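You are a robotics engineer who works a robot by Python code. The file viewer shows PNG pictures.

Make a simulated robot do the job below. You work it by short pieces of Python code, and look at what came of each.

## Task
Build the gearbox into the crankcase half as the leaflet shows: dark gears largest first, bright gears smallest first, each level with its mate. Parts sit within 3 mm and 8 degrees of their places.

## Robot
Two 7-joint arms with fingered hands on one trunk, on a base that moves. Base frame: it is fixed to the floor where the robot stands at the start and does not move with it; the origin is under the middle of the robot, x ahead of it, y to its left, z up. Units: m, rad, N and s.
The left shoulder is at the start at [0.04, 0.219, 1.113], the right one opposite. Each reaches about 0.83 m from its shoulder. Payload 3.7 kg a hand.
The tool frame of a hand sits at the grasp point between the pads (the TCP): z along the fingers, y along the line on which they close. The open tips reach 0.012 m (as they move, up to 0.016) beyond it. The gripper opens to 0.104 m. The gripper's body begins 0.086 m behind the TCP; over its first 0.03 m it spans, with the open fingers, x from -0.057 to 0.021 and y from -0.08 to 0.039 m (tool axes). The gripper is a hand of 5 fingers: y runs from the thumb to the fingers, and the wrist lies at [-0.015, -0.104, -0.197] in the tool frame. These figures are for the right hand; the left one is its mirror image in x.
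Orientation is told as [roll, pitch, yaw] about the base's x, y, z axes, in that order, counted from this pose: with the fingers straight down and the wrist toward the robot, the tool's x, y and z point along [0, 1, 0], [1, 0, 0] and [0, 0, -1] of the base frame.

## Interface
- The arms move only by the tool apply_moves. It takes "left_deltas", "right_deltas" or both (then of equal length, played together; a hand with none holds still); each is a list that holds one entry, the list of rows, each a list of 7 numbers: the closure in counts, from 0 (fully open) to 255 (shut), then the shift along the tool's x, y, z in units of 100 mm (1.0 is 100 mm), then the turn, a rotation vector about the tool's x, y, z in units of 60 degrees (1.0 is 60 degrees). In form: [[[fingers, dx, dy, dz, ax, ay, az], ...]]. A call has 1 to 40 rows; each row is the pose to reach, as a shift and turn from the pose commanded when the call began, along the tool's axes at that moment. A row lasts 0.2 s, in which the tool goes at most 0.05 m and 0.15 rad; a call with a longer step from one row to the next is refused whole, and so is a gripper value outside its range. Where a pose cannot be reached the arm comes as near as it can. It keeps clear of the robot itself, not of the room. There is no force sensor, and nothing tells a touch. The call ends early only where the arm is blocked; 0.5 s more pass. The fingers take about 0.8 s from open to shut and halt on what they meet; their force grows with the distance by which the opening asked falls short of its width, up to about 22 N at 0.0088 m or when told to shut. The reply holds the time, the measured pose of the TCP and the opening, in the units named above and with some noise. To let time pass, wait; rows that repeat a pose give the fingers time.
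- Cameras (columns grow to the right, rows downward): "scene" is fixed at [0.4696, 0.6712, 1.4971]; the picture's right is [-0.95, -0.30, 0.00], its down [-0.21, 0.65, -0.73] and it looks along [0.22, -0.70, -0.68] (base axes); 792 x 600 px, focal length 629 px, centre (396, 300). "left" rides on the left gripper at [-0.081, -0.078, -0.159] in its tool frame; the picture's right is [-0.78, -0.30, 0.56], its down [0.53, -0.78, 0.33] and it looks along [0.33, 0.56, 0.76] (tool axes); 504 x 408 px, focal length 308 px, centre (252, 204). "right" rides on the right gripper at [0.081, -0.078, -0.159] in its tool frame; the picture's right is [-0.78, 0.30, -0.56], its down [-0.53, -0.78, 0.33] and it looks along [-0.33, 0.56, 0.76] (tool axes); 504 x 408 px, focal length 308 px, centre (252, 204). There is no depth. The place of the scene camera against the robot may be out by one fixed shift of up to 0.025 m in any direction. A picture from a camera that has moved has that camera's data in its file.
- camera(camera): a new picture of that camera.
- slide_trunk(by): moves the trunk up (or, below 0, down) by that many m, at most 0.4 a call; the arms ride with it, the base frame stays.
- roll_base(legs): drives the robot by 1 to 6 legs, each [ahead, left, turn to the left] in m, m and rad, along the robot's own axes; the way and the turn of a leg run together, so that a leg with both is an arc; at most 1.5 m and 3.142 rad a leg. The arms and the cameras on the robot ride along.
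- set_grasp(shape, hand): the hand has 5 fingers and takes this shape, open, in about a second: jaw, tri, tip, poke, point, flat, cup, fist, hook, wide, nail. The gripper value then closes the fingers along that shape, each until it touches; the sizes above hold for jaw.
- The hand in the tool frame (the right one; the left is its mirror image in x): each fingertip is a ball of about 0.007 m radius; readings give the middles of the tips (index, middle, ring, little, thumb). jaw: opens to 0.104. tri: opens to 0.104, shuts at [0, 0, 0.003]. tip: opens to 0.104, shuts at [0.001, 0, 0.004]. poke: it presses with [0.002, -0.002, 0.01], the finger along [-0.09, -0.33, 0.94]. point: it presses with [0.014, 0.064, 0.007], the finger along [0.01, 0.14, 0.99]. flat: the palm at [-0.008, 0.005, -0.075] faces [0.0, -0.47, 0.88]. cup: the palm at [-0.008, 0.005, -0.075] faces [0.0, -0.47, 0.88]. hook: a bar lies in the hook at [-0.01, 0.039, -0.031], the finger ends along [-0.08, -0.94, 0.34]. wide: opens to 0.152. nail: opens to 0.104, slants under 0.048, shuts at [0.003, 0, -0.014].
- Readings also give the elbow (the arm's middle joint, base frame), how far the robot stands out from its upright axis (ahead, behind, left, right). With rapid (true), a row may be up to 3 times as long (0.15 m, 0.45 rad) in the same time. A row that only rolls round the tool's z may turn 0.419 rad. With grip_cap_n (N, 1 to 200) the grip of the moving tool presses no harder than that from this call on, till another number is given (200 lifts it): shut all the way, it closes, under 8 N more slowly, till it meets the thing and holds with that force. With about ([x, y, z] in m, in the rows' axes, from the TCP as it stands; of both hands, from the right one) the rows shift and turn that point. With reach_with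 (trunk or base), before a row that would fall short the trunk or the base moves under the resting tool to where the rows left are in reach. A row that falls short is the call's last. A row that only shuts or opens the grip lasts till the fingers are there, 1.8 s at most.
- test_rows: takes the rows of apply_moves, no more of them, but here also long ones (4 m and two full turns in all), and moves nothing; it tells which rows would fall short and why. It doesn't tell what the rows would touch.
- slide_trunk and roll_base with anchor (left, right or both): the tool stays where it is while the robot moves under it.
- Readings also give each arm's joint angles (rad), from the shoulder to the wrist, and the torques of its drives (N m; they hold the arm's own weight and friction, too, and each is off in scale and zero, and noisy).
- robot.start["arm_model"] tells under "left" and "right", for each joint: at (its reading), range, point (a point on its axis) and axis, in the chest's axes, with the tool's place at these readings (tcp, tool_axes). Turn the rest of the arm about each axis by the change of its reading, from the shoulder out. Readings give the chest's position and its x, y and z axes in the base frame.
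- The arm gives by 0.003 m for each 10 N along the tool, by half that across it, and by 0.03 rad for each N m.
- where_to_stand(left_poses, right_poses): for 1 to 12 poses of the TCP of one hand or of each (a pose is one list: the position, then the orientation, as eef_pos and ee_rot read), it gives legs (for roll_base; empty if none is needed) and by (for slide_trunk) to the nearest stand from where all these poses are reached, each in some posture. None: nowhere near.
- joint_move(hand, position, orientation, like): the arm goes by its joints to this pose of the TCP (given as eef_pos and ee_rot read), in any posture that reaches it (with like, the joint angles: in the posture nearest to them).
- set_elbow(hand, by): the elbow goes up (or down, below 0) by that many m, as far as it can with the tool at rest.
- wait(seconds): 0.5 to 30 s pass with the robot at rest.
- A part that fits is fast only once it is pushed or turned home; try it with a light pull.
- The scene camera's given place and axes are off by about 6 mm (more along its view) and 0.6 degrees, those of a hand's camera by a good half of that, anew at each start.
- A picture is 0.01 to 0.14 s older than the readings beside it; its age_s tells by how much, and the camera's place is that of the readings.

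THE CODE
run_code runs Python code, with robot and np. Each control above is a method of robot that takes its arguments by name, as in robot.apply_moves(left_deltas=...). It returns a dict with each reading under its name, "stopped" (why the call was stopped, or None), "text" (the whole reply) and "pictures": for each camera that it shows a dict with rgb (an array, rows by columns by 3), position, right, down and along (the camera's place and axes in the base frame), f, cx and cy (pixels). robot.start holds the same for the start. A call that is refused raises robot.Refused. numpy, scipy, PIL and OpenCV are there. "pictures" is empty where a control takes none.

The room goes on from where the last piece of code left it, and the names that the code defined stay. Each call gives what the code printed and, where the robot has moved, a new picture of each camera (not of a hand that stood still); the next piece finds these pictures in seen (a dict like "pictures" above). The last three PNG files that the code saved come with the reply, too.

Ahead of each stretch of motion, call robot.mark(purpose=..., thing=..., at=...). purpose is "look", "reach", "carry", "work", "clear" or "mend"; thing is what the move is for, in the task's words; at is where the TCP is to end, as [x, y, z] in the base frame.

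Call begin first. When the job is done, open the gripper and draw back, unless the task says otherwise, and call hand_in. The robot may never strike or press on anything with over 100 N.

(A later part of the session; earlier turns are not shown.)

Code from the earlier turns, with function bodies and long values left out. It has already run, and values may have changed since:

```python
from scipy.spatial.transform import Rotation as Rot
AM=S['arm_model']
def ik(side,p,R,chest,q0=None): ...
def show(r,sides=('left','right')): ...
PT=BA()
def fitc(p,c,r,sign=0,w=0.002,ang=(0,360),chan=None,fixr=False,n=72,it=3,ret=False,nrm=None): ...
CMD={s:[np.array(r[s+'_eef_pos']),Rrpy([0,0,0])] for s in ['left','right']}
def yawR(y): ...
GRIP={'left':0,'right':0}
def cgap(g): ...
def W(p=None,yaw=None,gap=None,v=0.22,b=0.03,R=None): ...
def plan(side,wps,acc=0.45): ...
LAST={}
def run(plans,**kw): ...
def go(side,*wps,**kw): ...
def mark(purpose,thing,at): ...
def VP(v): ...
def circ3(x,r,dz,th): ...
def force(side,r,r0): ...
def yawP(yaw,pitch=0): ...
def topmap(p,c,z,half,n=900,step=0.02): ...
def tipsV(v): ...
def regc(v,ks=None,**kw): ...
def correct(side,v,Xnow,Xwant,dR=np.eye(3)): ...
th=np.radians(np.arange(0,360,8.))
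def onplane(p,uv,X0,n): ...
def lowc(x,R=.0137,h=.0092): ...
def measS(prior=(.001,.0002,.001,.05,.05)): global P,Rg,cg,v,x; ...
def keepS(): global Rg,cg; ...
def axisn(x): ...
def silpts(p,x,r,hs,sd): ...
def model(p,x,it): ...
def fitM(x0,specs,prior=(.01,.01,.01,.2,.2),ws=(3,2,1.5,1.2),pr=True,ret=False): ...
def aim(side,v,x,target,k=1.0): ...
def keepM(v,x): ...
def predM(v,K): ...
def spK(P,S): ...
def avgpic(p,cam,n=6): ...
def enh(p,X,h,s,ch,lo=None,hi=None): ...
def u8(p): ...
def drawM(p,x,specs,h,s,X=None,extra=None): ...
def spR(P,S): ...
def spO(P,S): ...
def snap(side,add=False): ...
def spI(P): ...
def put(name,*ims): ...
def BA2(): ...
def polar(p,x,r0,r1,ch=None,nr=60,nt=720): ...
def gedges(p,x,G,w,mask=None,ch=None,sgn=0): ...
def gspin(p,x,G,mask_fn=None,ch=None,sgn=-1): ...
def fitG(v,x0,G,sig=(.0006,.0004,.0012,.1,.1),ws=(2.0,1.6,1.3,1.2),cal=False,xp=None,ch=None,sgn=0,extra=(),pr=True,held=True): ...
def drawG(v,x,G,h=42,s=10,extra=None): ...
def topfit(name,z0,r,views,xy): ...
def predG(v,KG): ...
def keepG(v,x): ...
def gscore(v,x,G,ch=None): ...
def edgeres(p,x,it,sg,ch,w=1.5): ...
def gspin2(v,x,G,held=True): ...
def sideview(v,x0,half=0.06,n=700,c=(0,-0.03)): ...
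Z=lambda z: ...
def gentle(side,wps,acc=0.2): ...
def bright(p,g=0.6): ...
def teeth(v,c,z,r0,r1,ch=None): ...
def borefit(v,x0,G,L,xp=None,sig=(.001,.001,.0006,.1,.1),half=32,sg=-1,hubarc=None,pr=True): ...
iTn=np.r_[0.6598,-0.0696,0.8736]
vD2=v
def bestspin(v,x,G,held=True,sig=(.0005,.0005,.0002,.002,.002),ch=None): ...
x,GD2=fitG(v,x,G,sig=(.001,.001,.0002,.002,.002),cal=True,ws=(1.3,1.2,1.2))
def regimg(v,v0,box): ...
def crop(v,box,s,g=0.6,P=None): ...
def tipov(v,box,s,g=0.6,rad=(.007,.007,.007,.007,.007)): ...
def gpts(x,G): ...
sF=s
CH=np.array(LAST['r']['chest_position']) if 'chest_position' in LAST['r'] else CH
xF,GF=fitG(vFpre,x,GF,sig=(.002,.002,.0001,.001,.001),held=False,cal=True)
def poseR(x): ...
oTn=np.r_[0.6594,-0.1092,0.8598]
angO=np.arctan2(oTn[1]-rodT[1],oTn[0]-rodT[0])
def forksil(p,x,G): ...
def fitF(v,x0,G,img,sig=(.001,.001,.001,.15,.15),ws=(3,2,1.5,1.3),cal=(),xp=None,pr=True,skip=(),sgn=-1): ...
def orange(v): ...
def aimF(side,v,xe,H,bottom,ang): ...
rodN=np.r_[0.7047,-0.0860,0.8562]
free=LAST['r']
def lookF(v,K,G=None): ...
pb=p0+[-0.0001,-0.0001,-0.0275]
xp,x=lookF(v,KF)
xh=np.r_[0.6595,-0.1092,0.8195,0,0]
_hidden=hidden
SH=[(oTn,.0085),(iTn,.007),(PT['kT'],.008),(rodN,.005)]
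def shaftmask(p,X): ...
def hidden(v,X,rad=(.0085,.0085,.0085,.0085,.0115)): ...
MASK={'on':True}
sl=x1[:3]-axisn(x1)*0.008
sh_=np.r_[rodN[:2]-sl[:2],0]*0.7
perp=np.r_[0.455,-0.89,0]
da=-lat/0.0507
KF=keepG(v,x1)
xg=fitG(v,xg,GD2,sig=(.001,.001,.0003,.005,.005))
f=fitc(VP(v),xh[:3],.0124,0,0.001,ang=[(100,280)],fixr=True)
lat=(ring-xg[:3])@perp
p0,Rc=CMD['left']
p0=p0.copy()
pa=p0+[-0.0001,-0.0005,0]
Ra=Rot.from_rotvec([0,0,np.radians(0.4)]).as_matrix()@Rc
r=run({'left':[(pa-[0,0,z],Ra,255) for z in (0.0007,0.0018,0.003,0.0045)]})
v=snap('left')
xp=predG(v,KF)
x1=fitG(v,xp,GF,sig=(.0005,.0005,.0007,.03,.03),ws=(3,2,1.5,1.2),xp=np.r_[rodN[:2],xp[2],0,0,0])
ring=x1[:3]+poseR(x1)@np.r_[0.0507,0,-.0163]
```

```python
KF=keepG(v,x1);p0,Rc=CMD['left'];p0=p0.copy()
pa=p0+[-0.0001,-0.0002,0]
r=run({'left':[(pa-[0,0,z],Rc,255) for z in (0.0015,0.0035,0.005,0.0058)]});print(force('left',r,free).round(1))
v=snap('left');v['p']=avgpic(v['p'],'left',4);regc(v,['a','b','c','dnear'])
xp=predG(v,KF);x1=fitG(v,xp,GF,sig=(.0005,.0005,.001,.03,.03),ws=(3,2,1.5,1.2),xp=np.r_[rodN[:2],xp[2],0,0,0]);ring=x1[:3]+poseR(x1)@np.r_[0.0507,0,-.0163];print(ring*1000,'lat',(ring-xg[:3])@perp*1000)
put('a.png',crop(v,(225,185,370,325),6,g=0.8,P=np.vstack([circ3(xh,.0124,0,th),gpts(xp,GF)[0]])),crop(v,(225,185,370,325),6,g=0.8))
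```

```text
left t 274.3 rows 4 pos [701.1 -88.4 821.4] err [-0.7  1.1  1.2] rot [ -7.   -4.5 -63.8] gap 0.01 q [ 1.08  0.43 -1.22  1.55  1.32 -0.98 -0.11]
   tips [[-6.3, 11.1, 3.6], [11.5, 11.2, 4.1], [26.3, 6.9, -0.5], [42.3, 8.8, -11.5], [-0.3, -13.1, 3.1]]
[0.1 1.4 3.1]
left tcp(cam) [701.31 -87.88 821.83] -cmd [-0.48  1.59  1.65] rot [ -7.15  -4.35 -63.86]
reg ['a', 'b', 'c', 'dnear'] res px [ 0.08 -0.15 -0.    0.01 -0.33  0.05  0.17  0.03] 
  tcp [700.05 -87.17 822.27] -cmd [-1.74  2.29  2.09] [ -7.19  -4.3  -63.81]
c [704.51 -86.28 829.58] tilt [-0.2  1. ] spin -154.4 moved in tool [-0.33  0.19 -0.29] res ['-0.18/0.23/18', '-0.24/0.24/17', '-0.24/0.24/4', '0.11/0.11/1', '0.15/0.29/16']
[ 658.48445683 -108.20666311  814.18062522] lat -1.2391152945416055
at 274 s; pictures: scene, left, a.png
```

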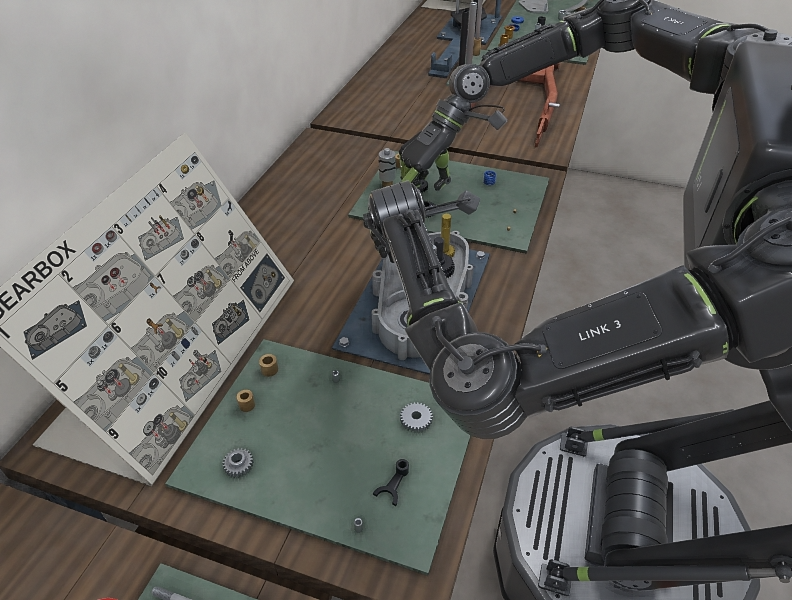

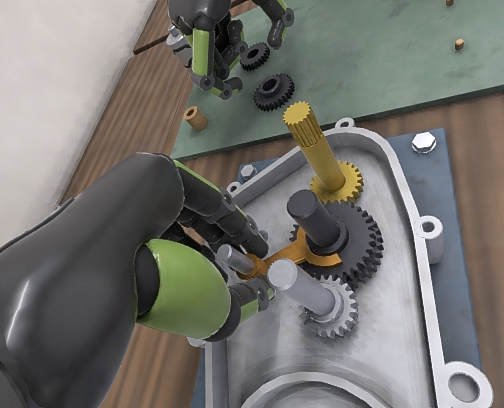

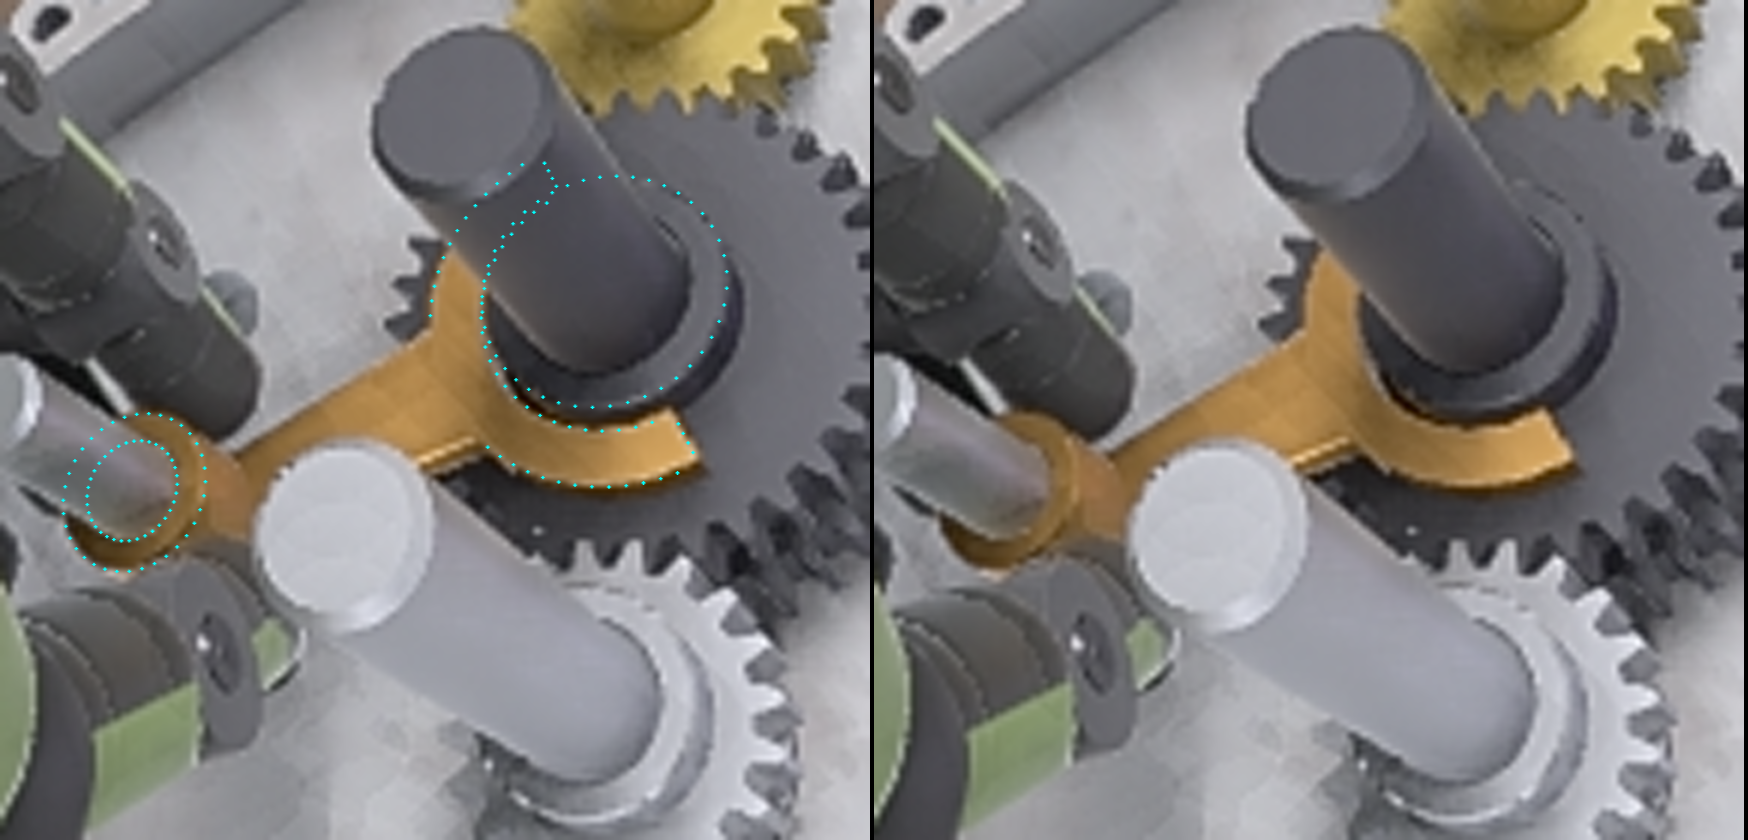

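```python
print(np.round(AM['left']['range'],2))
q=np.array(LAST['r']['left_joint angles']);qq=q.copy()
for yw in (-60,-80,-100,-110,-120,-130,-140,-150,-165,-180,-195):
    qq,e,m=ik('left',np.r_[0.6033,0.27,0.78],yawR(yw),CH,qq);print(yw,qq.round(2),round(e,2),round(m,2))
qq=np.array(LAST['r']['right_joint angles'])
for yw in (40,20,0,-14,-30):
    qq,e,m=ik('right',np.r_[0.6033,0.27,0.78],yawR(yw),CH,qq);print('R',yw,qq.round(2),round(e,2),round(m,2))
put('a.png',topmap(bright(u8(VP(vD2)),0.7),np.r_[0.61,0.30],0.776,0.05,n=700,step=0.01),topmap(bright(u8(VP(sF)),0.7),np.r_[0.61,0.30],0.776,0.05,n=700,step=0.01))
```

```text
[[-1.15  2.97]
 [-0.4   2.57]
 [-2.57  2.57]
 [ 0.03  2.51]
 [-2.86  2.86]
 [-2.01  2.01]
 [-3.    3.  ]]
-60 [ 0.2   1.25 -0.4   1.84  1.67 -1.   -0.82] 0.0 0.67
-80 [ 0.49  1.21 -0.65  1.69  1.84 -1.2  -1.2 ] 0.0 0.81
-100 [ 0.82  1.17 -1.01  1.56  1.95 -1.36 -1.53] 0.0 0.64
-110 [ 0.96  1.13 -1.16  1.5   1.98 -1.44 -1.68] 0.0 0.57
-120 [ 1.07  1.09 -1.3   1.46  2.   -1.51 -1.82] 0.0 0.49
-130 [ 1.17  1.05 -1.42  1.42  2.01 -1.58 -1.96] 0.0 0.43
-140 [ 1.24  1.   -1.52  1.39  2.   -1.64 -2.1 ] 0.0 0.37
-150 [ 1.31  0.96 -1.61  1.38  1.99 -1.68 -2.23] 0.0 0.32
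-165 [ 1.39  0.9  -1.73  1.38  1.95 -1.74 -2.41] 0.0 0.27
-180 [ 1.45  0.86 -1.83  1.42  1.88 -1.77 -2.59] 0.0 0.24
-195 [ 1.5   0.82 -1.91  1.48  1.8  -1.78 -2.76] 0.0 0.23
R 40 [ 1.12 -0.4  -1.57  1.13  0.6  -1.09  0.97] 28.43 0.0
R 20 [ 1.08 -0.4  -1.57  1.19  0.46 -1.29  1.32] 50.25 0.0
R 0 [ 1.07 -0.4  -1.57  1.22  0.42 -1.47  1.62] 77.54 0.0
R -14 [ 1.07 -0.4  -1.57  1.23  0.44 -1.58  1.82] 97.91 0.0
R -30 [ 1.09 -0.4  -1.57  1.23  0.52 -1.69  2.06] 120.86 0.0
at 274 s; pictures: a.png
```

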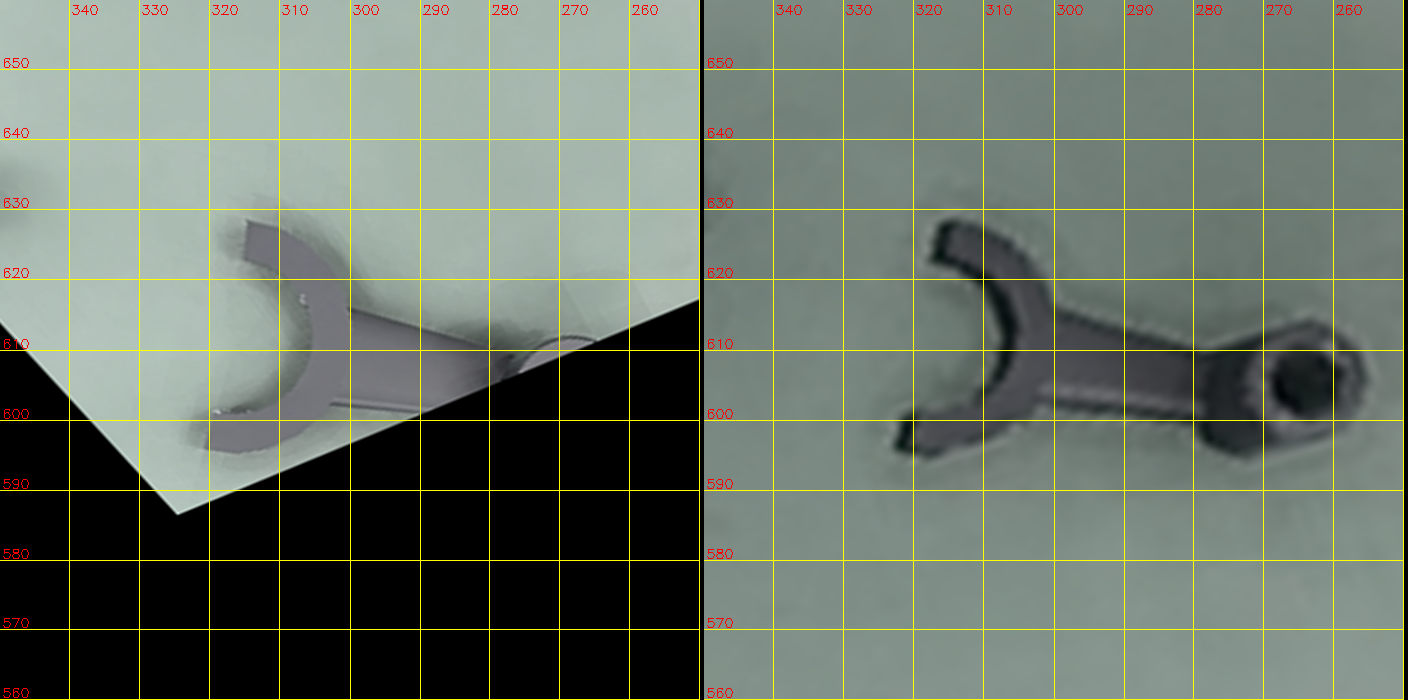

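```python
p0,Rc=CMD['left'];p0=p0.copy()
mark('clear','orange fork',p0+[0,0,0.07])
g=cgap(0.026)
rows=[(p0+[0,0,0.0005],Rc,g)]+[(p0+[0.001*k,0,z],Rc,g) for k,z in ((0,0.004),(0,0.018),(1,0.04),(2,0.06),(3,0.07))]
r=run({'left':rows})
v=snap('left');v['p']=avgpic(v['p'],'left',4);regc(v,['a','b','c','dnear','drum']);vFdone=v
x1=fitG(v,np.r_[rodN[:2],0.8293,0,0,angO],GF,sig=(.0005,.0005,.003,.03,.03),ws=(3,2,1.5,1.2));print((x1[:3]+poseR(x1)@np.r_[0.0507,0,-.0163])*1000)
put('a.png',drawG(v,x1,GF,h=80,s=6))
```

```text
left t 276.5 rows 6 pos [702.5 -88.8 890.7] err [-2.3  0.7  0.5] rot [ -7.1  -4.3 -63.8] gap 0.027 q [ 1.19  0.42 -1.16  1.59  1.38 -1.1  -0.04]
   tips [[-6.3, 20.5, 3.4], [11.1, 20.0, 3.9], [27.1, 20.8, 0.5], [41.8, 22.3, -11.7], [0.4, -20.9, 2.7]]
left tcp(cam) [703.34 -89.24 889.85] -cmd [-1.45  0.23 -0.33] rot [ -7.13  -4.29 -63.89]
reg ['a', 'b', 'c', 'dnear', 'drum'] res px [-0.06 -0.11  0.04  0.13 -0.02 -0.03  0.09  0.01 -0.08 -0.  ] 
  tcp [702.36 -88.32 890.99] -cmd [-2.43  1.15  0.82] [ -7.1   -4.23 -63.86]
c [704.49 -86.53 828.88] tilt [ 0.1 -0.2] spin -154.0 moved in tool [-0.36  0.35  0.5 ] res ['-0.22/0.30/18', '-0.12/0.25/17', '-0.23/0.23/4', '0.19/0.50/10', '-0.06/0.20/19']
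[ 658.99935074 -108.74366713  812.34302946]
at 277 s; pictures: scene, left, a.png
```

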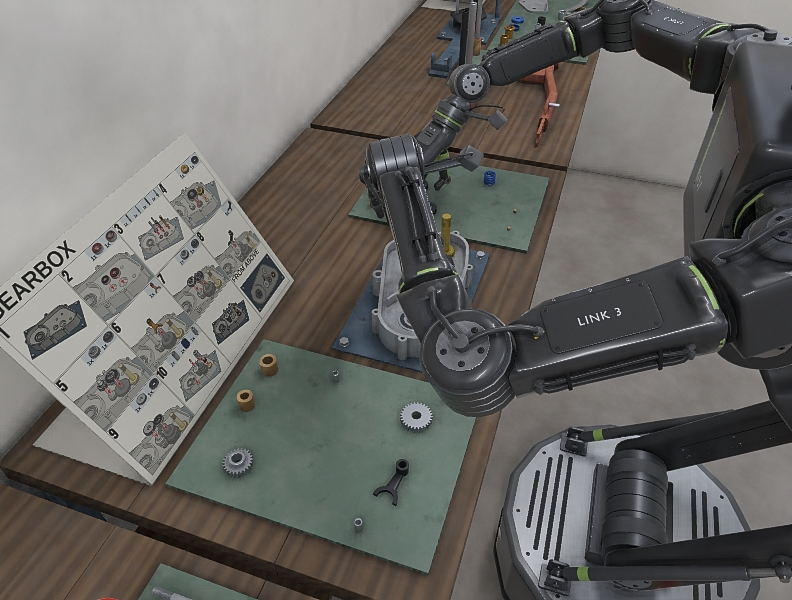

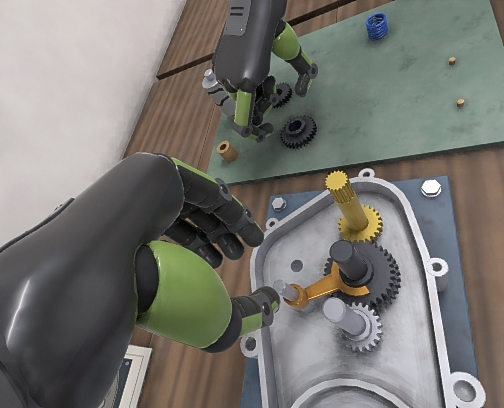

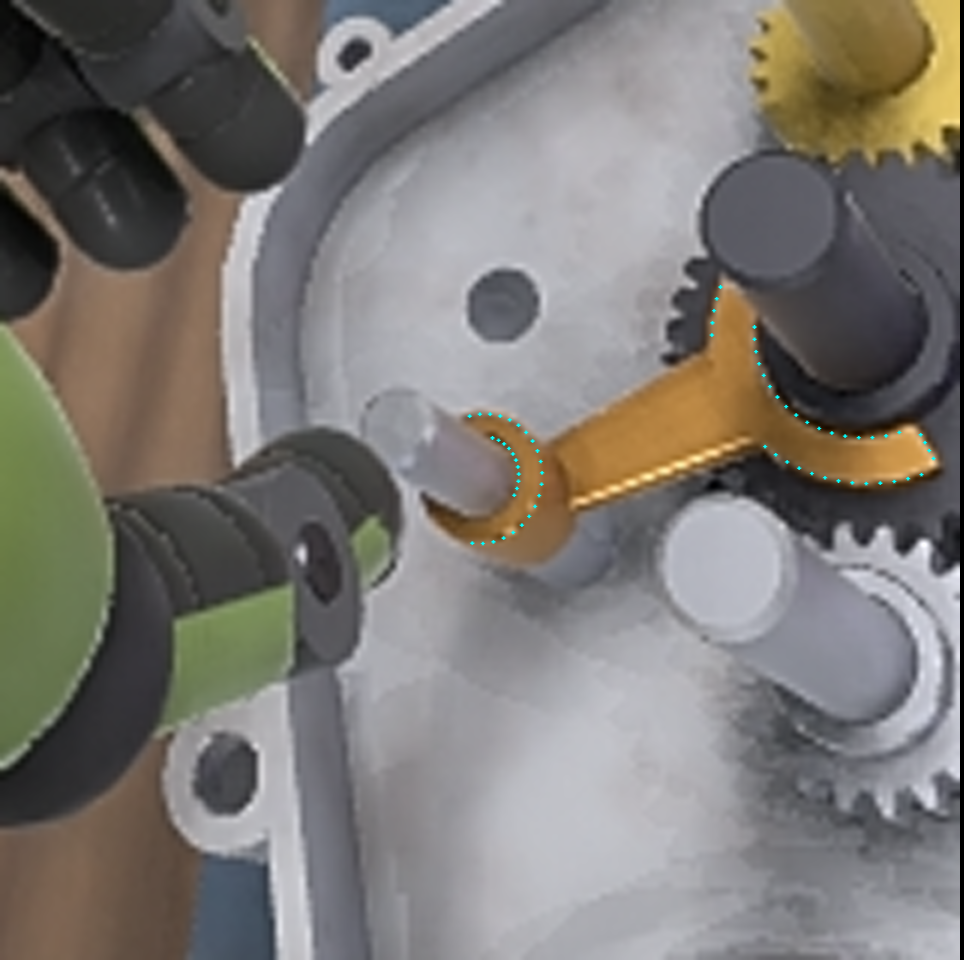

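```python
RL=yawP(-45,0.3)
hov=np.r_[PT['B3'][:2],0.815]-RL@np.r_[-0.0012,0.001,0]*[1,1,0]-np.r_[-0.0012,0.0018,0]
mark('reach','middle bright gear',hov)
pl=plan('left',[W(np.r_[0.75,0.08,0.885],v=0.25,b=0.06),W(hov+[-0.008,-0.025,0.03],R=RL,v=0.25,b=0.035),W(hov,v=0.12)])
r=run({'left':pl})
r=robot.set_grasp(shape='nail',hand='left');LAST['r']=r;GRIP['left']=0;show(r,('left',))
MASK['on']=False
v=snap('left');v['p']=avgpic(v['p'],'left',4);regc(v,['B3']);vB3=v
teeth(v,PT['B3'],0.7804,0.0175,0.019)
res=[]
for N in (23,24,25):
    G=dict(N=N,rt=0.00075*(N+2)+.0002,rr=0.00075*(N-2)+.0004,a=1.45,rb=0.0069,t=0.0093,hub=0.0067,rh=0.01077)
    x=bestspin(v,np.r_[PT['B3'],0,0,0],G);res.append((gscore(v,x,G),N,x,G))
_,N,x,G=max(res,key=lambda o:o[0])
xB3,GB3=fitG(v,x,G,sig=(.001,.001,.0002,.002,.002),cal=True,ws=(1.5,1.2,1.2));print(GB3)
put('a.png',drawG(v,xB3,GB3,h=45,s=9))
```

```text
left t 280.1 rows 12 pos [813.2 327.8 815.6] err [-0.5  1.3  0.6] rot [ -0.2   0.5 -45. ] gap 0.027 q [ 1.11  0.82 -0.96  0.87  1.67 -1.15 -0.94]
   tips [[-6.3, 20.5, 3.4], [11.1, 20.0, 3.9], [27.1, 20.8, 0.5], [41.8, 22.3, -11.7], [0.4, -20.9, 2.7]]
t 281.0 stopped None
left [0.8133 0.3276 0.8157] [ -0.17   0.52 -45.03] gap 0.0975 nail q [ 1.11  0.82 -0.96  0.87  1.67 -1.14 -0.94]
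   tips [[-0.2, 58.1, 2.1], [8.7, -3.9, -43.3], [23.6, -8.3, -53.7], [35.9, -8.5, -55.5], [0.1, -58.3, 1.0]]
left tcp(cam) [814.01 327.76 815.08] -cmd [0.3  1.21 0.08] rot [ -0.22   0.33 -45.  ]
reg ['B3'] res px [-0.    0.02] 
  tcp [813.85 328.51 814.99] -cmd [ 0.13  1.96 -0.01] [ -0.19   0.39 -44.97]
[24 23 48] [15987.  5276.  2933.]
[np.float32(20.2), np.float32(20.4), np.float32(21.1), np.float32(20.5), np.float32(20.1), np.float32(19.3), np.float32(17.9), np.float32(18.9)]
[np.float32(24.0), np.float32(19.3), np.float32(19.2), np.float32(19.2), np.float32(24.0), np.float32(24.0), np.float32(24.0), np.float32(24.0)]
[np.float32(18.4), np.float32(18.2), np.float32(18.1), np.float32(17.9), np.float32(18.8), np.float32(19.9), np.float32(20.5), np.float32(20.8)]
c [812.53 326.74 786.99] tilt [-0.  0.] spin 11.0 moved in tool [-0.02 -0.03  0.01] res ['0.01/0.07/24', '0.01/0.12/22', '-0.00/0.06/46', '-0.06/0.12/36', '-0.00/0.19/32']
{'N': 24, 'rt': np.float64(0.019540632092508538), 'rr': np.float64(0.016770889298171048), 'a': np.float64(1.3948804470966045), 'rb': np.float64(0.00710231045842236), 't': 0.0093, 'hub': 0.0067, 'rh': np.float64(0.010483727147048292)}
at 282 s; pictures: scene, left, a.png
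```

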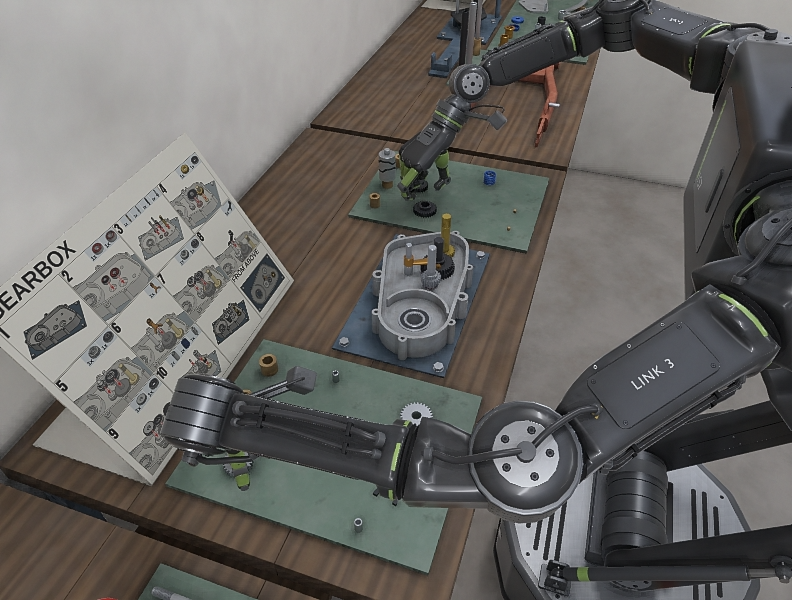

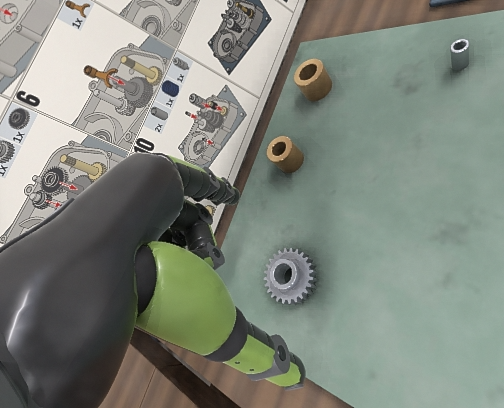

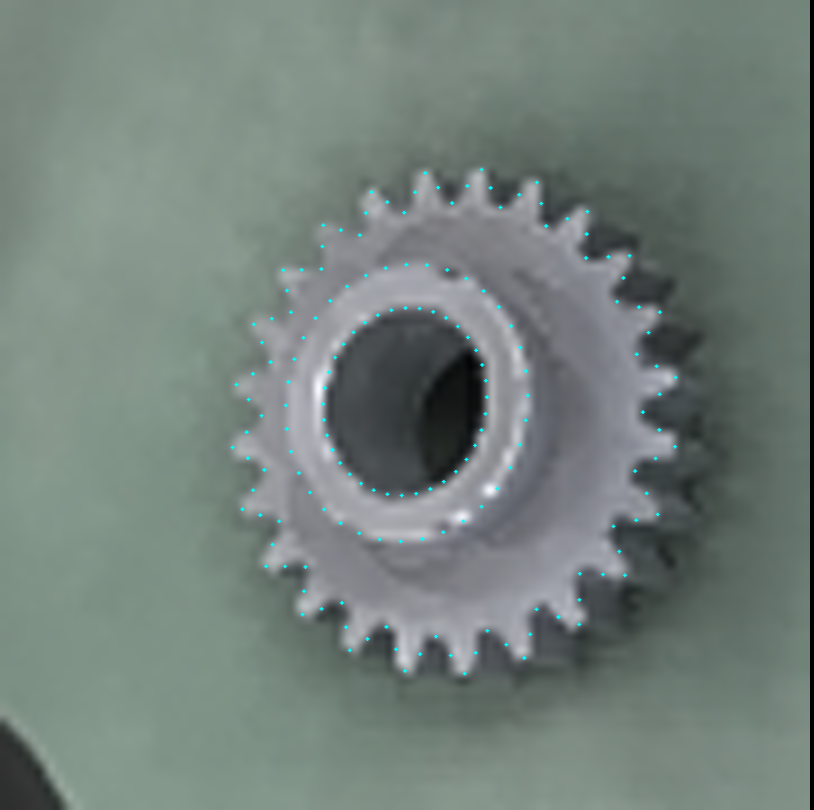

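```python
v=snap('right');v['p']=avgpic(v['p'],'right',6);regc(v,['D3','b','a','FR']);vD3=v
res=[]
for N in (28,29,30):
    G=dict(N=N,rt=0.00075*(N+2)+.0002,rr=0.00075*(N-2)+.0004,a=1.45,rb=0.0085,t=0.0093,hub=0.0067,rh=0.0124)
    x=bestspin(v,np.r_[PT['D3'],0,0,0],G);res.append((gscore(v,x,G),N,x,G))
_,N,x,G=max(res,key=lambda o:o[0])
xD3,GD3=fitG(v,x,G,sig=(.001,.001,.0002,.002,.002),cal=True,ws=(1.5,1.2,1.2));print(GD3)
print('in tool',v['R2'].T@(xD3[:3]-v['t2'])*1000)
vb=dict(v);vb['p']=bright(v['p'],0.55)
put('a.png',drawG(vb,xD3,GD3,h=45,s=9))
```

```text
right tcp(cam) [ 739.53 -302.35  799.95] -cmd [ 3.87 -1.31 -0.05] rot [ 0.09 -1.96 55.02]
reg ['D3', 'b', 'a', 'FR'] res px [ 0.09 -0.05 -0.14 -0.02  0.15  0.34 -0.07 -0.22] 
  tcp [ 738.45 -301.72  800.07] -cmd [ 2.79 -0.69  0.07] [ 0.15 -1.93 55.11]
[np.float32(13.6), np.float32(13.6), np.float32(12.1), np.float32(14.1), np.float32(14.1), np.float32(14.2), np.float32(13.2), np.float32(13.3)]
[np.float32(17.2), np.float32(17.2), np.float32(17.2), np.float32(12.8), np.float32(12.8), np.float32(12.8), np.float32(17.2), np.float32(17.2)]
[np.float32(13.4), np.float32(13.5), np.float32(13.5), np.float32(13.6), np.float32(13.6), np.float32(13.4), np.float32(12.1), np.float32(12.8)]
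c [ 735.66 -300.09  787.09] tilt [-0.  0.] spin 0.0 moved in tool [-0.04  0.03  0.  ] res ['0.01/0.19/23', '0.05/0.20/24', '0.04/0.19/47', '-0.01/0.17/36', '0.00/0.15/30']
{'N': 29, 'rt': np.float64(0.02322635647438765), 'rr': np.float64(0.02069525825087135), 'a': np.float64(1.4718327193577525), 'rb': np.float64(0.008386507156621559), 't': 0.0093, 'hub': 0.0067, 'rh': np.float64(0.012664783493938406)}
in tool [ 3.19285833 -0.68868376 12.9728506 ]
at 286 s; pictures: a.png
```

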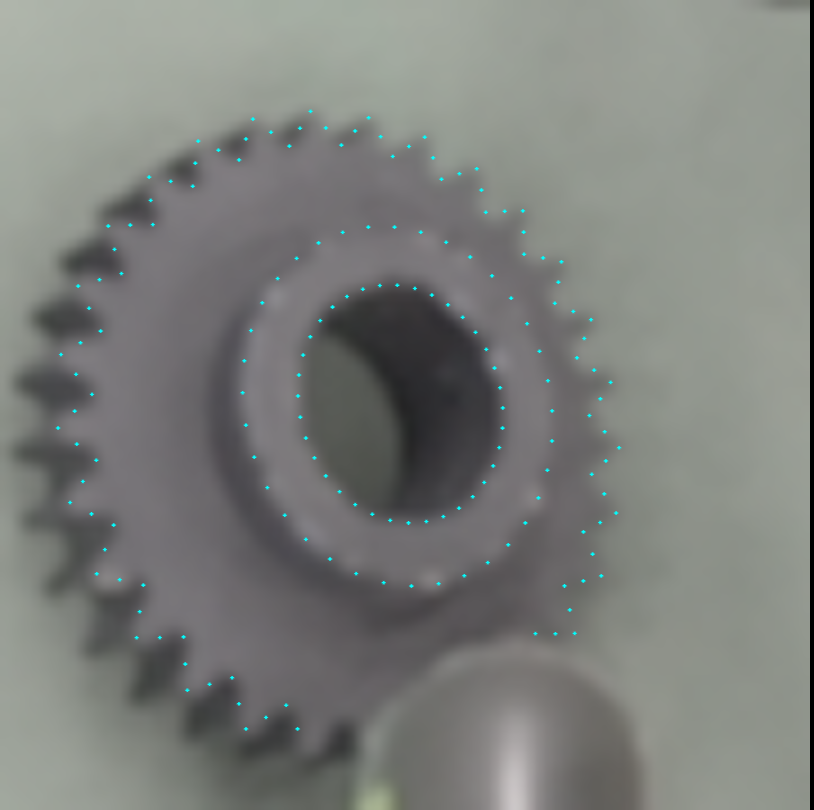

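```python
free=LAST['r']
RL=yawP(-45,-1.2);RR=yawP(55,-0.8)
pL=CMD['left'][0]+[-0.0007,0.0,0];pL[2]=0.7592
pR=np.r_[0.7346,-0.3002,0.7600]
mark('reach','middle bright gear',pL)
sl=(0.06,0.2,0.42,0.64,0.8,0.9,0.96,1.0);cl=(.3,.65,1,1,1,1,1,1)
p0=CMD['left'][0].copy();q0=CMD['right'][0].copy()
rowsL=[(p0+(pL-p0)*s_,RL,cgap(0.039)*c) for s_,c in zip(sl,cl)]
rowsR=[(q0+(pR-q0)*s_,RR,cgap(0.045)) for s_ in sl]
r=run({'left':rowsL,'right':rowsR});print(force('left',r,free).round(1),force('right',r,free).round(1))
vL=snap('left');regc(vL,['B3']);print((tipsV(vL)*1000).round(1)[[0,4]]);xL=fitG(vL,xB3,GB3,sig=(.002,.002,.0002,.002,.002));print('in tool',vL['R2'].T@(xL[:3]-vL['t2'])*1000)
vR=snap('right');regc(vR,['D3','b','FR']);print((tipsV(vR)*1000).round(1)[[0,4]]);xR=fitG(vR,xD3,GD3,sig=(.002,.002,.0002,.002,.002));print('in tool',vR['R2'].T@(xR[:3]-vR['t2'])*1000)
put('a.png',crop(vL,(180,180,310,345),5,g=0.8),crop(vR,(200,180,330,345),5,g=0.6))
```

```text
left t 288.4 rows 8 pos [811.1 329.1 761.4] err [-1.9  2.6  2.2] rot [ -0.1  -1.  -45. ] gap 0.0402 q [ 1.01  0.76 -0.92  0.76  1.7  -1.07 -1.07]
   tips [[-1.9, 27.1, -13.9], [8.8, -4.4, -47.5], [24.6, -6.5, -54.9], [36.0, -9.1, -61.3], [-2.7, -28.3, -14.8]]
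right t 288.4 rows 8 pos [ 734.7 -300.5  761.5] err [ 0.1 -0.3  1.5] rot [-0.1 -0.6 55.1] gap 0.0448 q [ 1.37  0.94 -1.79  1.47  1.92 -0.6  -0.69]
   tips [[1.1, 30.1, -14.3], [-8.2, -2.7, -48.6], [-24.6, -6.6, -55.0], [-35.8, -8.3, -61.5], [0.8, -29.9, -14.7]]
[0.3 0.1 2.7] [-0.1 -0.   2.9]
left tcp(cam) [812.17 327.35 760.94] -cmd [-0.84  0.81  1.74] rot [ -0.12  -1.12 -44.92]
reg ['B3'] res px [-0.    0.02] 
  tcp [811.91 328.39 760.71] -cmd [-1.1   1.84  1.51] [ -0.09  -1.07 -44.87]
[[829.6 308.1 775.1]
 [789.8 346.6 775. ]]
c [812.36 327.03 787.02] tilt [-0. -0.] spin 11.2 moved in tool [ 0.08 -0.32 -0.04] res ['-0.02/0.14/19', '0.03/0.09/19', '0.05/0.14/38', '0.33/0.33/29', '-0.14/0.21/27']
in tool [ -0.69147552   1.76191606 -26.28603743]
right tcp(cam) [ 734.91 -301.49  762.7 ] -cmd [ 0.31 -1.29  2.7 ] rot [-1.000e-02 -5.300e-01  5.505e+01]
reg ['D3', 'b', 'FR'] res px [-0.18  0.03  0.01  0.07  0.16 -0.16] 
  tcp [ 735.38 -300.54  760.93] -cmd [ 0.78 -0.34  0.93] [ 5.000e-02 -7.200e-01  5.497e+01]
[[ 751.7 -275.4  775.6]
 [ 717.5 -324.7  775.3]]
c [ 735.29 -299.97  787.16] tilt [-0.  0.] spin -0.1 moved in tool [ 0.37 -0.11 -0.07] res ['-0.18/0.24/15', '0.12/0.35/17', '-0.01/0.12/32', '0.06/0.36/35', '-0.17/0.25/29']
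in tool [  0.4247034    0.74517111 -26.21772089]
at 288 s; pictures: scene, right, left, a.png
```

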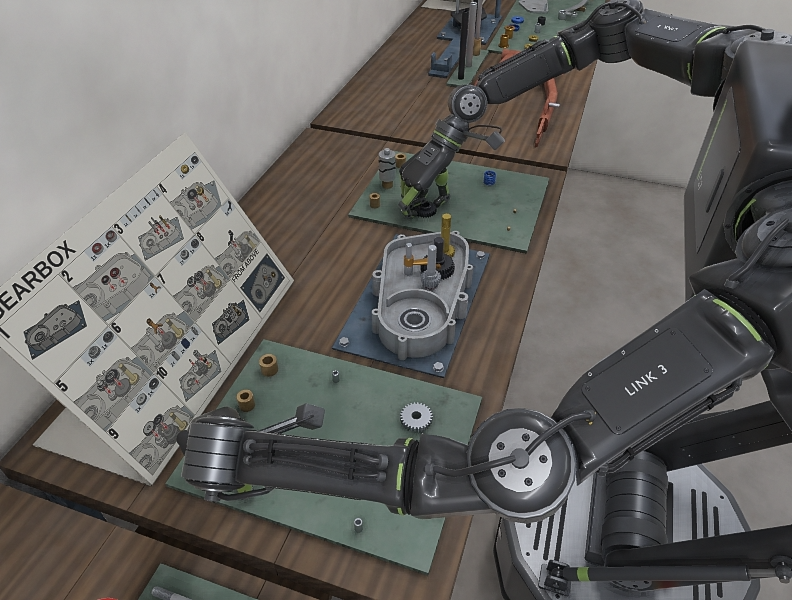

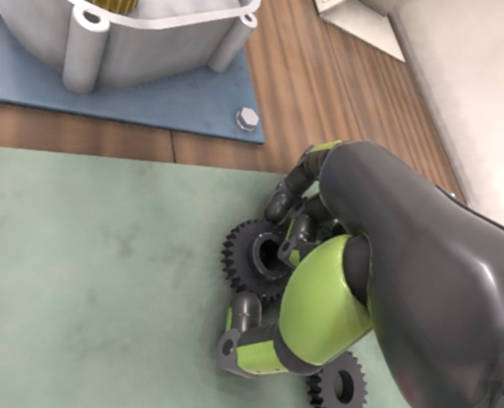

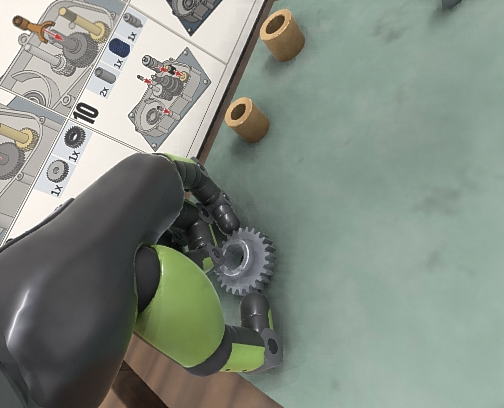

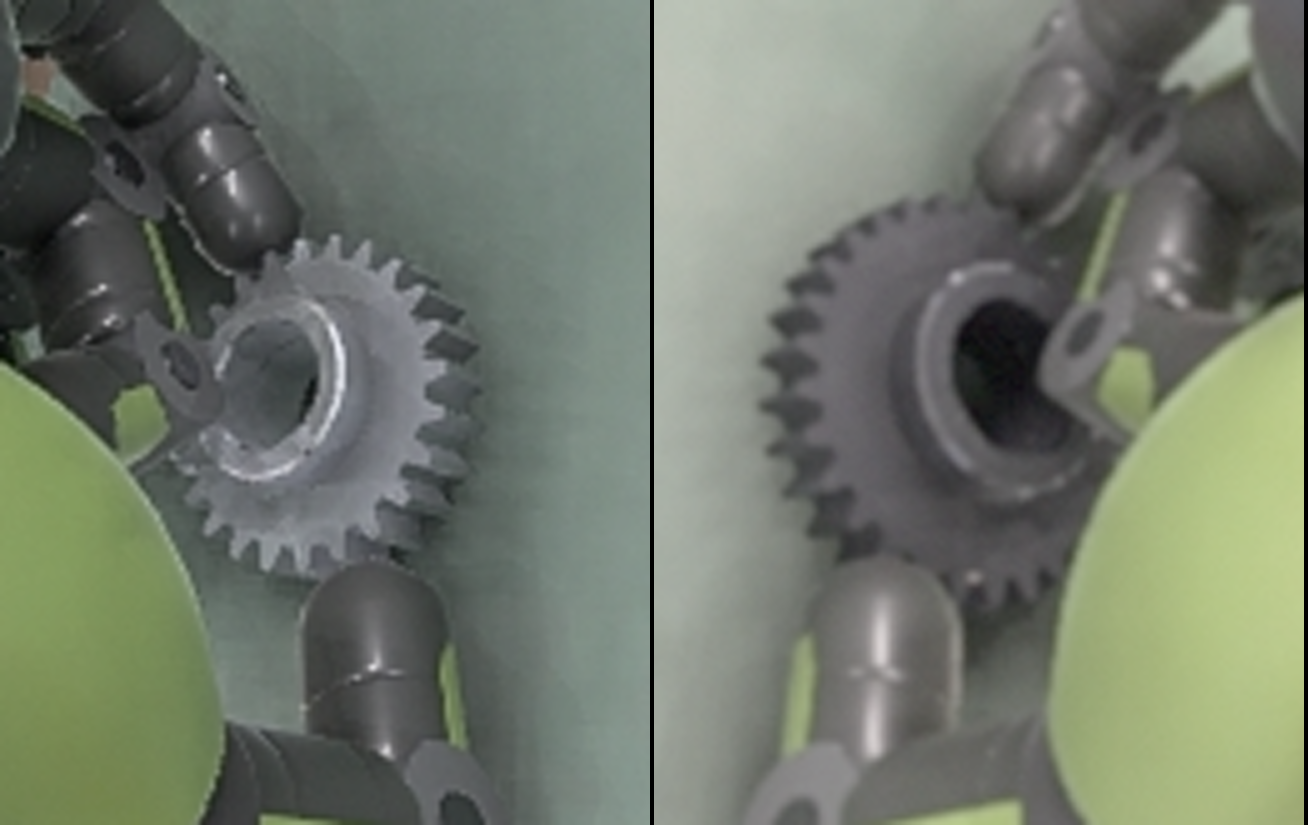

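```python
r=run({s_:[(CMD[s_][0],CMD[s_][1],255)]*2 for s_ in ('left','right')},grip_cap_n=8)
v=snap('left');v['p']=avgpic(v['p'],'left',3);regimg(v,vL,[(60,0,330,150)]);vB3g=v
xk=fitG(v,xL,GB3,sig=(.002,.002,.0004,.01,.01),ws=(4,3,2,1.5,1.2));xB3g=xk;KB3=keepG(v,xk)
inT=v['R2'].T@(xk[:3]-v['t2']);print('B3 in tool',inT*1000)
hov=iTn+[0,0,0.016+0.004]-RL@inT-np.r_[-0.001,0.0018,0.0007]
mark('carry','middle bright gear',hov)
p0=CMD['left'][0].copy()
r=run({'left':[(p0+[0,0,z],RL,255) for z in (0.002,0.006,0.013,0.021,0.028)]})
v=snap('left');v['p']=avgpic(v['p'],'left',3);v['t2'],v['R2']=v['t'],v['R']
xp=predG(v,KB3);print((xp[:3]*1000).round(2),np.degrees(xp[3:]).round(1))
x=fitG(v,xp,GB3,sig=(.001,.001,.002,.1,.1),ws=(3,2,1.5,1.2))
box=(185,195,305,325)
put('a.png',crop(vB3g,box,7,g=.9,P=gpts(xk,GB3)[0]),crop(v,box,7,g=.9,P=gpts(xp,GB3)[0]))
```

```text
left t 289.9 rows 2 pos [811.3 328.3 760.3] err [-1.7  1.8  1.1] rot [ -0.1  -1.  -45. ] gap 0.0302 q [ 1.01  0.76 -0.92  0.76  1.7  -1.07 -1.07]
   tips [[-2.1, 20.7, -13.6], [9.1, -3.0, -55.4], [24.9, -6.3, -61.9], [35.6, -8.4, -67.7], [-1.4, -22.8, -15.2]]
right t 289.9 rows 2 pos [ 734.8 -300.4  761.3] err [ 0.2 -0.2  1.3] rot [-0.1 -0.6 55.1] gap 0.0358 q [ 1.37  0.94 -1.79  1.47  1.92 -0.6  -0.7 ]
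   tips [[2.7, 25.3, -13.8], [-7.7, -3.5, -54.5], [-24.0, -7.2, -63.0], [-35.6, -7.2, -67.9], [1.2, -27.1, -15.5]]
left tcp(cam) [811.32 327.94 760.86] -cmd [-1.69  1.39  1.66] rot [ -0.08  -0.96 -45.02]
flow [-0.48 -1.2 ] 60 tcp [811.2  329.21 760.77] [ -0.07  -0.88 -44.81]
c [810.82 327.98 786.95] tilt [-0.1 -0.2] spin 9.3 moved in tool [-0.41 -1.76  0.05] res ['-0.16/0.16/13', '0.11/0.14/14', '0.06/0.17/30', '0.03/0.21/33', '-0.04/0.15/29']
B3 in tool [ -1.17107353   0.99782563 -26.16470797]
left t 291.4 rows 5 pos [811.1 327.7 788.2] err [-1.9  1.2  1. ] rot [ -0.1  -1.2 -44.9] gap 0.029 q [ 1.04  0.8  -0.92  0.84  1.68 -1.1  -1.  ]
   tips [[-2.1, 20.7, -13.6], [9.3, -1.1, -60.1], [25.4, -4.0, -66.0], [37.0, -5.2, -69.6], [-1.4, -22.8, -15.2]]
left tcp(cam) [810.14 329.41 788.07] -cmd [-2.87  2.86  0.87] rot [ -0.18  -1.07 -44.93]
[809.73 328.27 814.26] [-0.3 -0.3  9.2]
c [809.68 328.46 813.81] tilt [-1.4 -0.2] spin 9.1 moved in tool [ 0.1  -0.18  0.45] res ['-0.08/0.14/13', '0.07/0.16/14', '0.03/0.09/28', '-0.09/0.19/34', '-0.09/0.22/29']
at 291 s; pictures: scene, right, left, a.png
```

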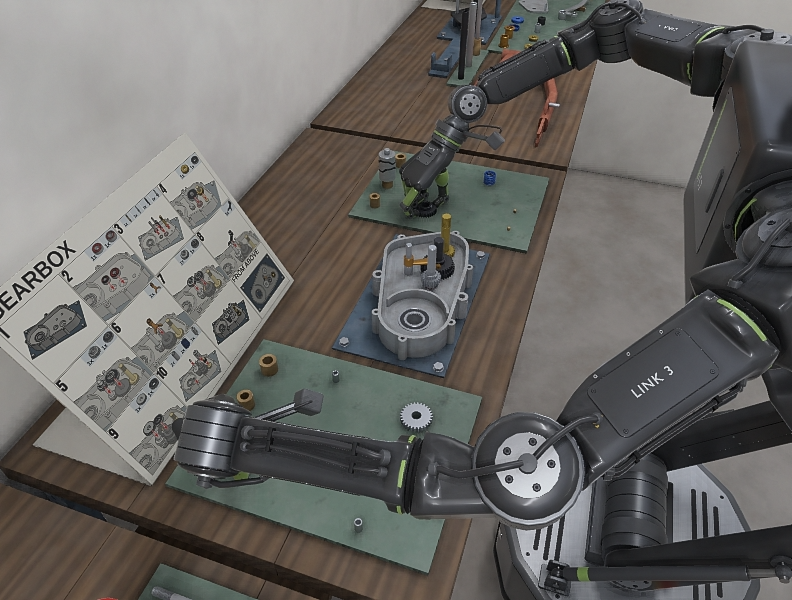

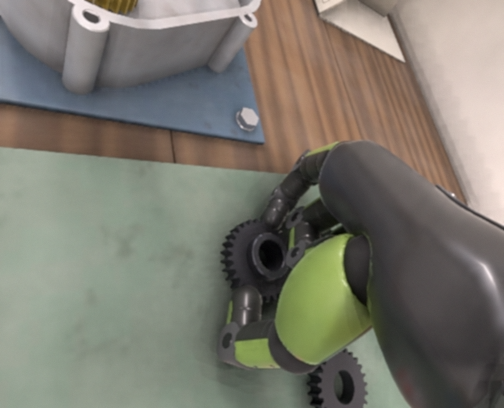

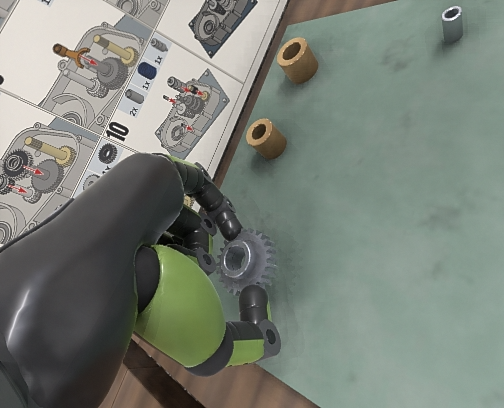

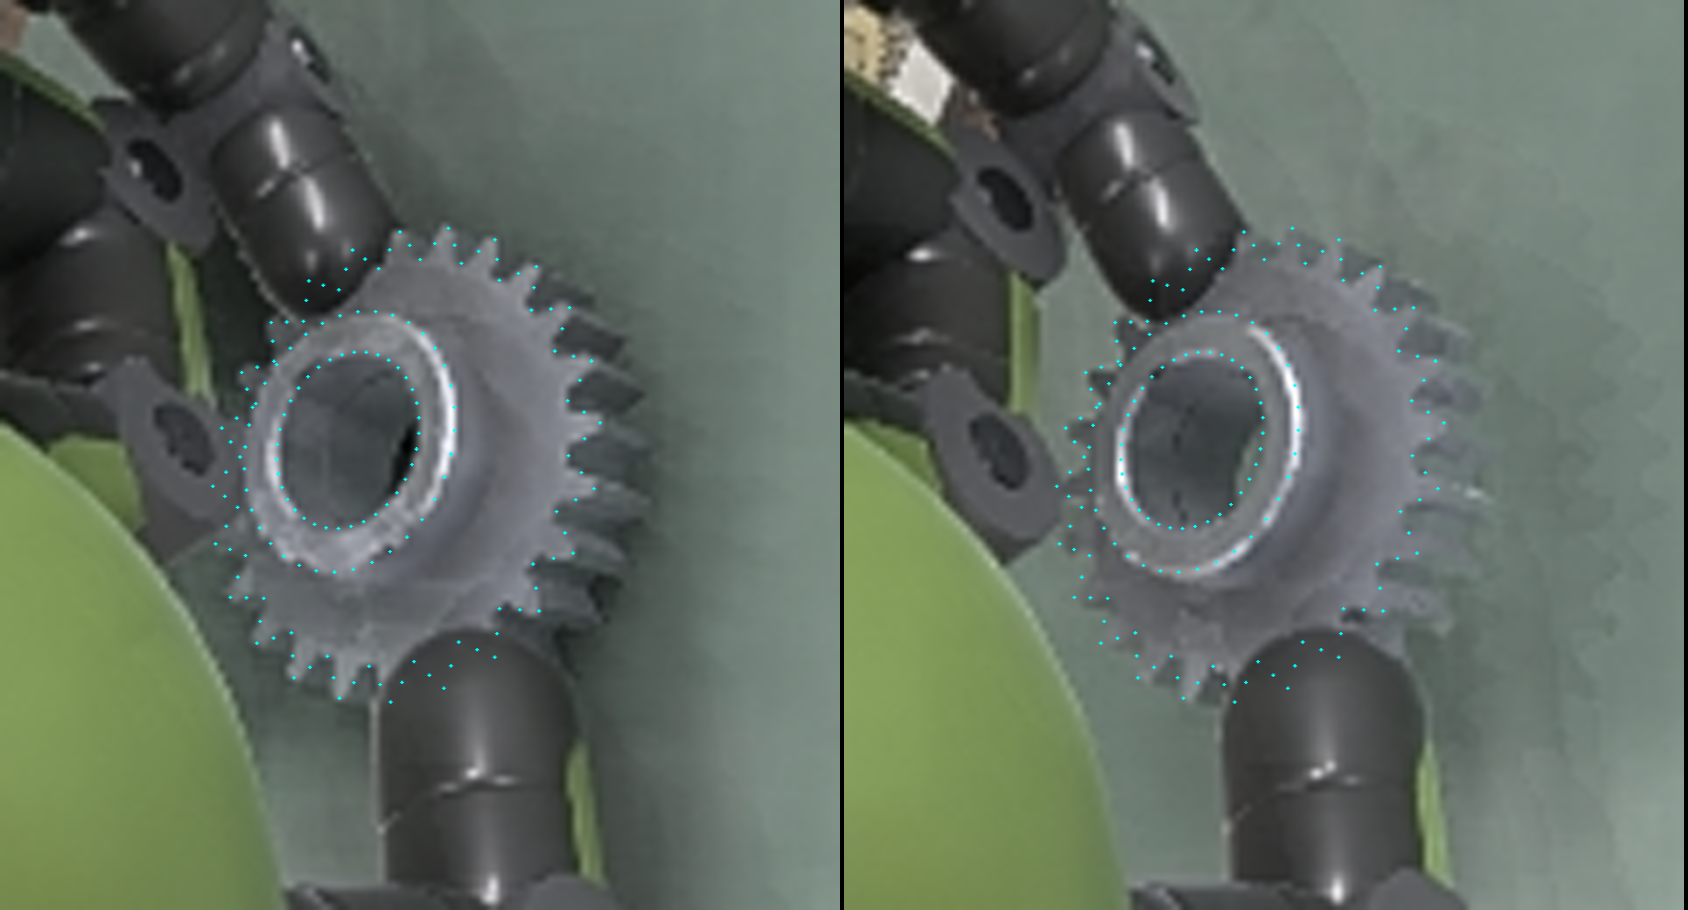

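```python
KB3=keepG(v,x);inT=v['R2'].T@(x[:3]-v['t2'])
Rh=Rot.from_rotvec(-np.r_[np.radians([-1.0,-0.1]),0]).as_matrix()@RL
hov=iTn+[0,0,0.016+0.0035]-Rh@inT-np.r_[-0.0012,0.002,0.0007];print(hov)
mark('carry','middle bright gear',hov)
pl=gentle('left',[W(np.r_[0.785,0.25,0.865],v=0.15,b=0.06),W(np.r_[hov[0]+0.003,hov[1]+0.008,0.892],R=Rh,v=0.18,b=0.02),W(hov+[0,0,0.007],v=0.06,b=0.004),W(hov,v=0.03)])
print(len(pl),[np.round(p[0]*1000).tolist() for p in pl][-7:])
r=run({'left':pl})
MASK['on']=False
v=snap('left');v['p']=avgpic(v['p'],'left',4);regc(v,['a','b','c','dnear','drum'])
xp=predG(v,KB3);print((xp[:3]*1000).round(2),np.degrees(xp[3:]).round(1))
x=fitG(v,xp,GB3,sig=(.001,.001,.001,.1,.1),ws=(3,2,1.5,1.2));print('   bottom',((x[:3]-axisn(x)*0.016)*1000).round(2))
P=VP(v)
for k,r_,X in (('oT',.0075,oTn),):
    f=fitc(P,X,r_,0,0.0015);print(k,(f[0]*1000).round(2),round(f[1]*2000,1),round(f[2],2))
sh=np.vstack([silpts(P,np.r_[iTn,0,0],.0065,np.linspace(-.052,-.02,14),s_) for s_ in (1,-1)])
box=(205,205,335,325)
put('a.png',crop(v,box,7,g=1,P=np.vstack([gpts(x,GB3)[0],circ3(x[:5],GB3['rb'],-.0155,th),sh])),crop(v,box,7,g=1))
```

```text
[ 0.66151696 -0.07018505  0.86668733]
18 [[698.0, 24.0, 885.0], [685.0, -9.0, 887.0], [674.0, -36.0, 890.0], [666.0, -57.0, 891.0], [663.0, -67.0, 881.0], [662.0, -70.0, 872.0], [662.0, -70.0, 867.0]]
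left t 295.9 rows 18 pos [660.7 -68.4 868.5] err [-0.8  1.8  1.8] rot [  0.5  -0.5 -44.9] gap 0.0287 q [ 1.13  0.48 -1.23  1.94  0.89 -1.26  0.58]
   tips [[-2.1, 20.7, -13.6], [9.3, -1.1, -60.1], [25.4, -4.0, -66.0], [37.0, -5.2, -69.6], [-1.4, -22.8, -15.2]]
left tcp(cam) [660.14 -69.23 868.03] -cmd [-1.38  0.96  1.35] rot [  0.25  -0.39 -44.79]
reg ['a', 'b', 'c', 'dnear', 'drum'] res px [-0.13 -0.15  0.01  0.16  0.09  0.01 -0.05 -0.02  0.05  0.03] 
  tcp [660.2  -68.23 867.79] -cmd [-1.32  1.96  1.1 ] [  0.41  -0.32 -44.88]
[659.79 -69.59 893.51] [-0.4 -0.1  9.2]
c [659.93 -69.56 893.44] tilt [-0.6 -0.2] spin 9.0 moved in tool [0.12 0.07 0.07] res ['-0.00/0.12/14', '-0.01/0.24/15', '0.06/0.11/30', '-0.11/0.13/34', '-0.06/0.17/28']
   bottom [659.97 -69.72 877.44]
oT [ 658.58 -108.86  859.8 ] 16.3 0.09
at 296 s; pictures: scene, left, a.png
```

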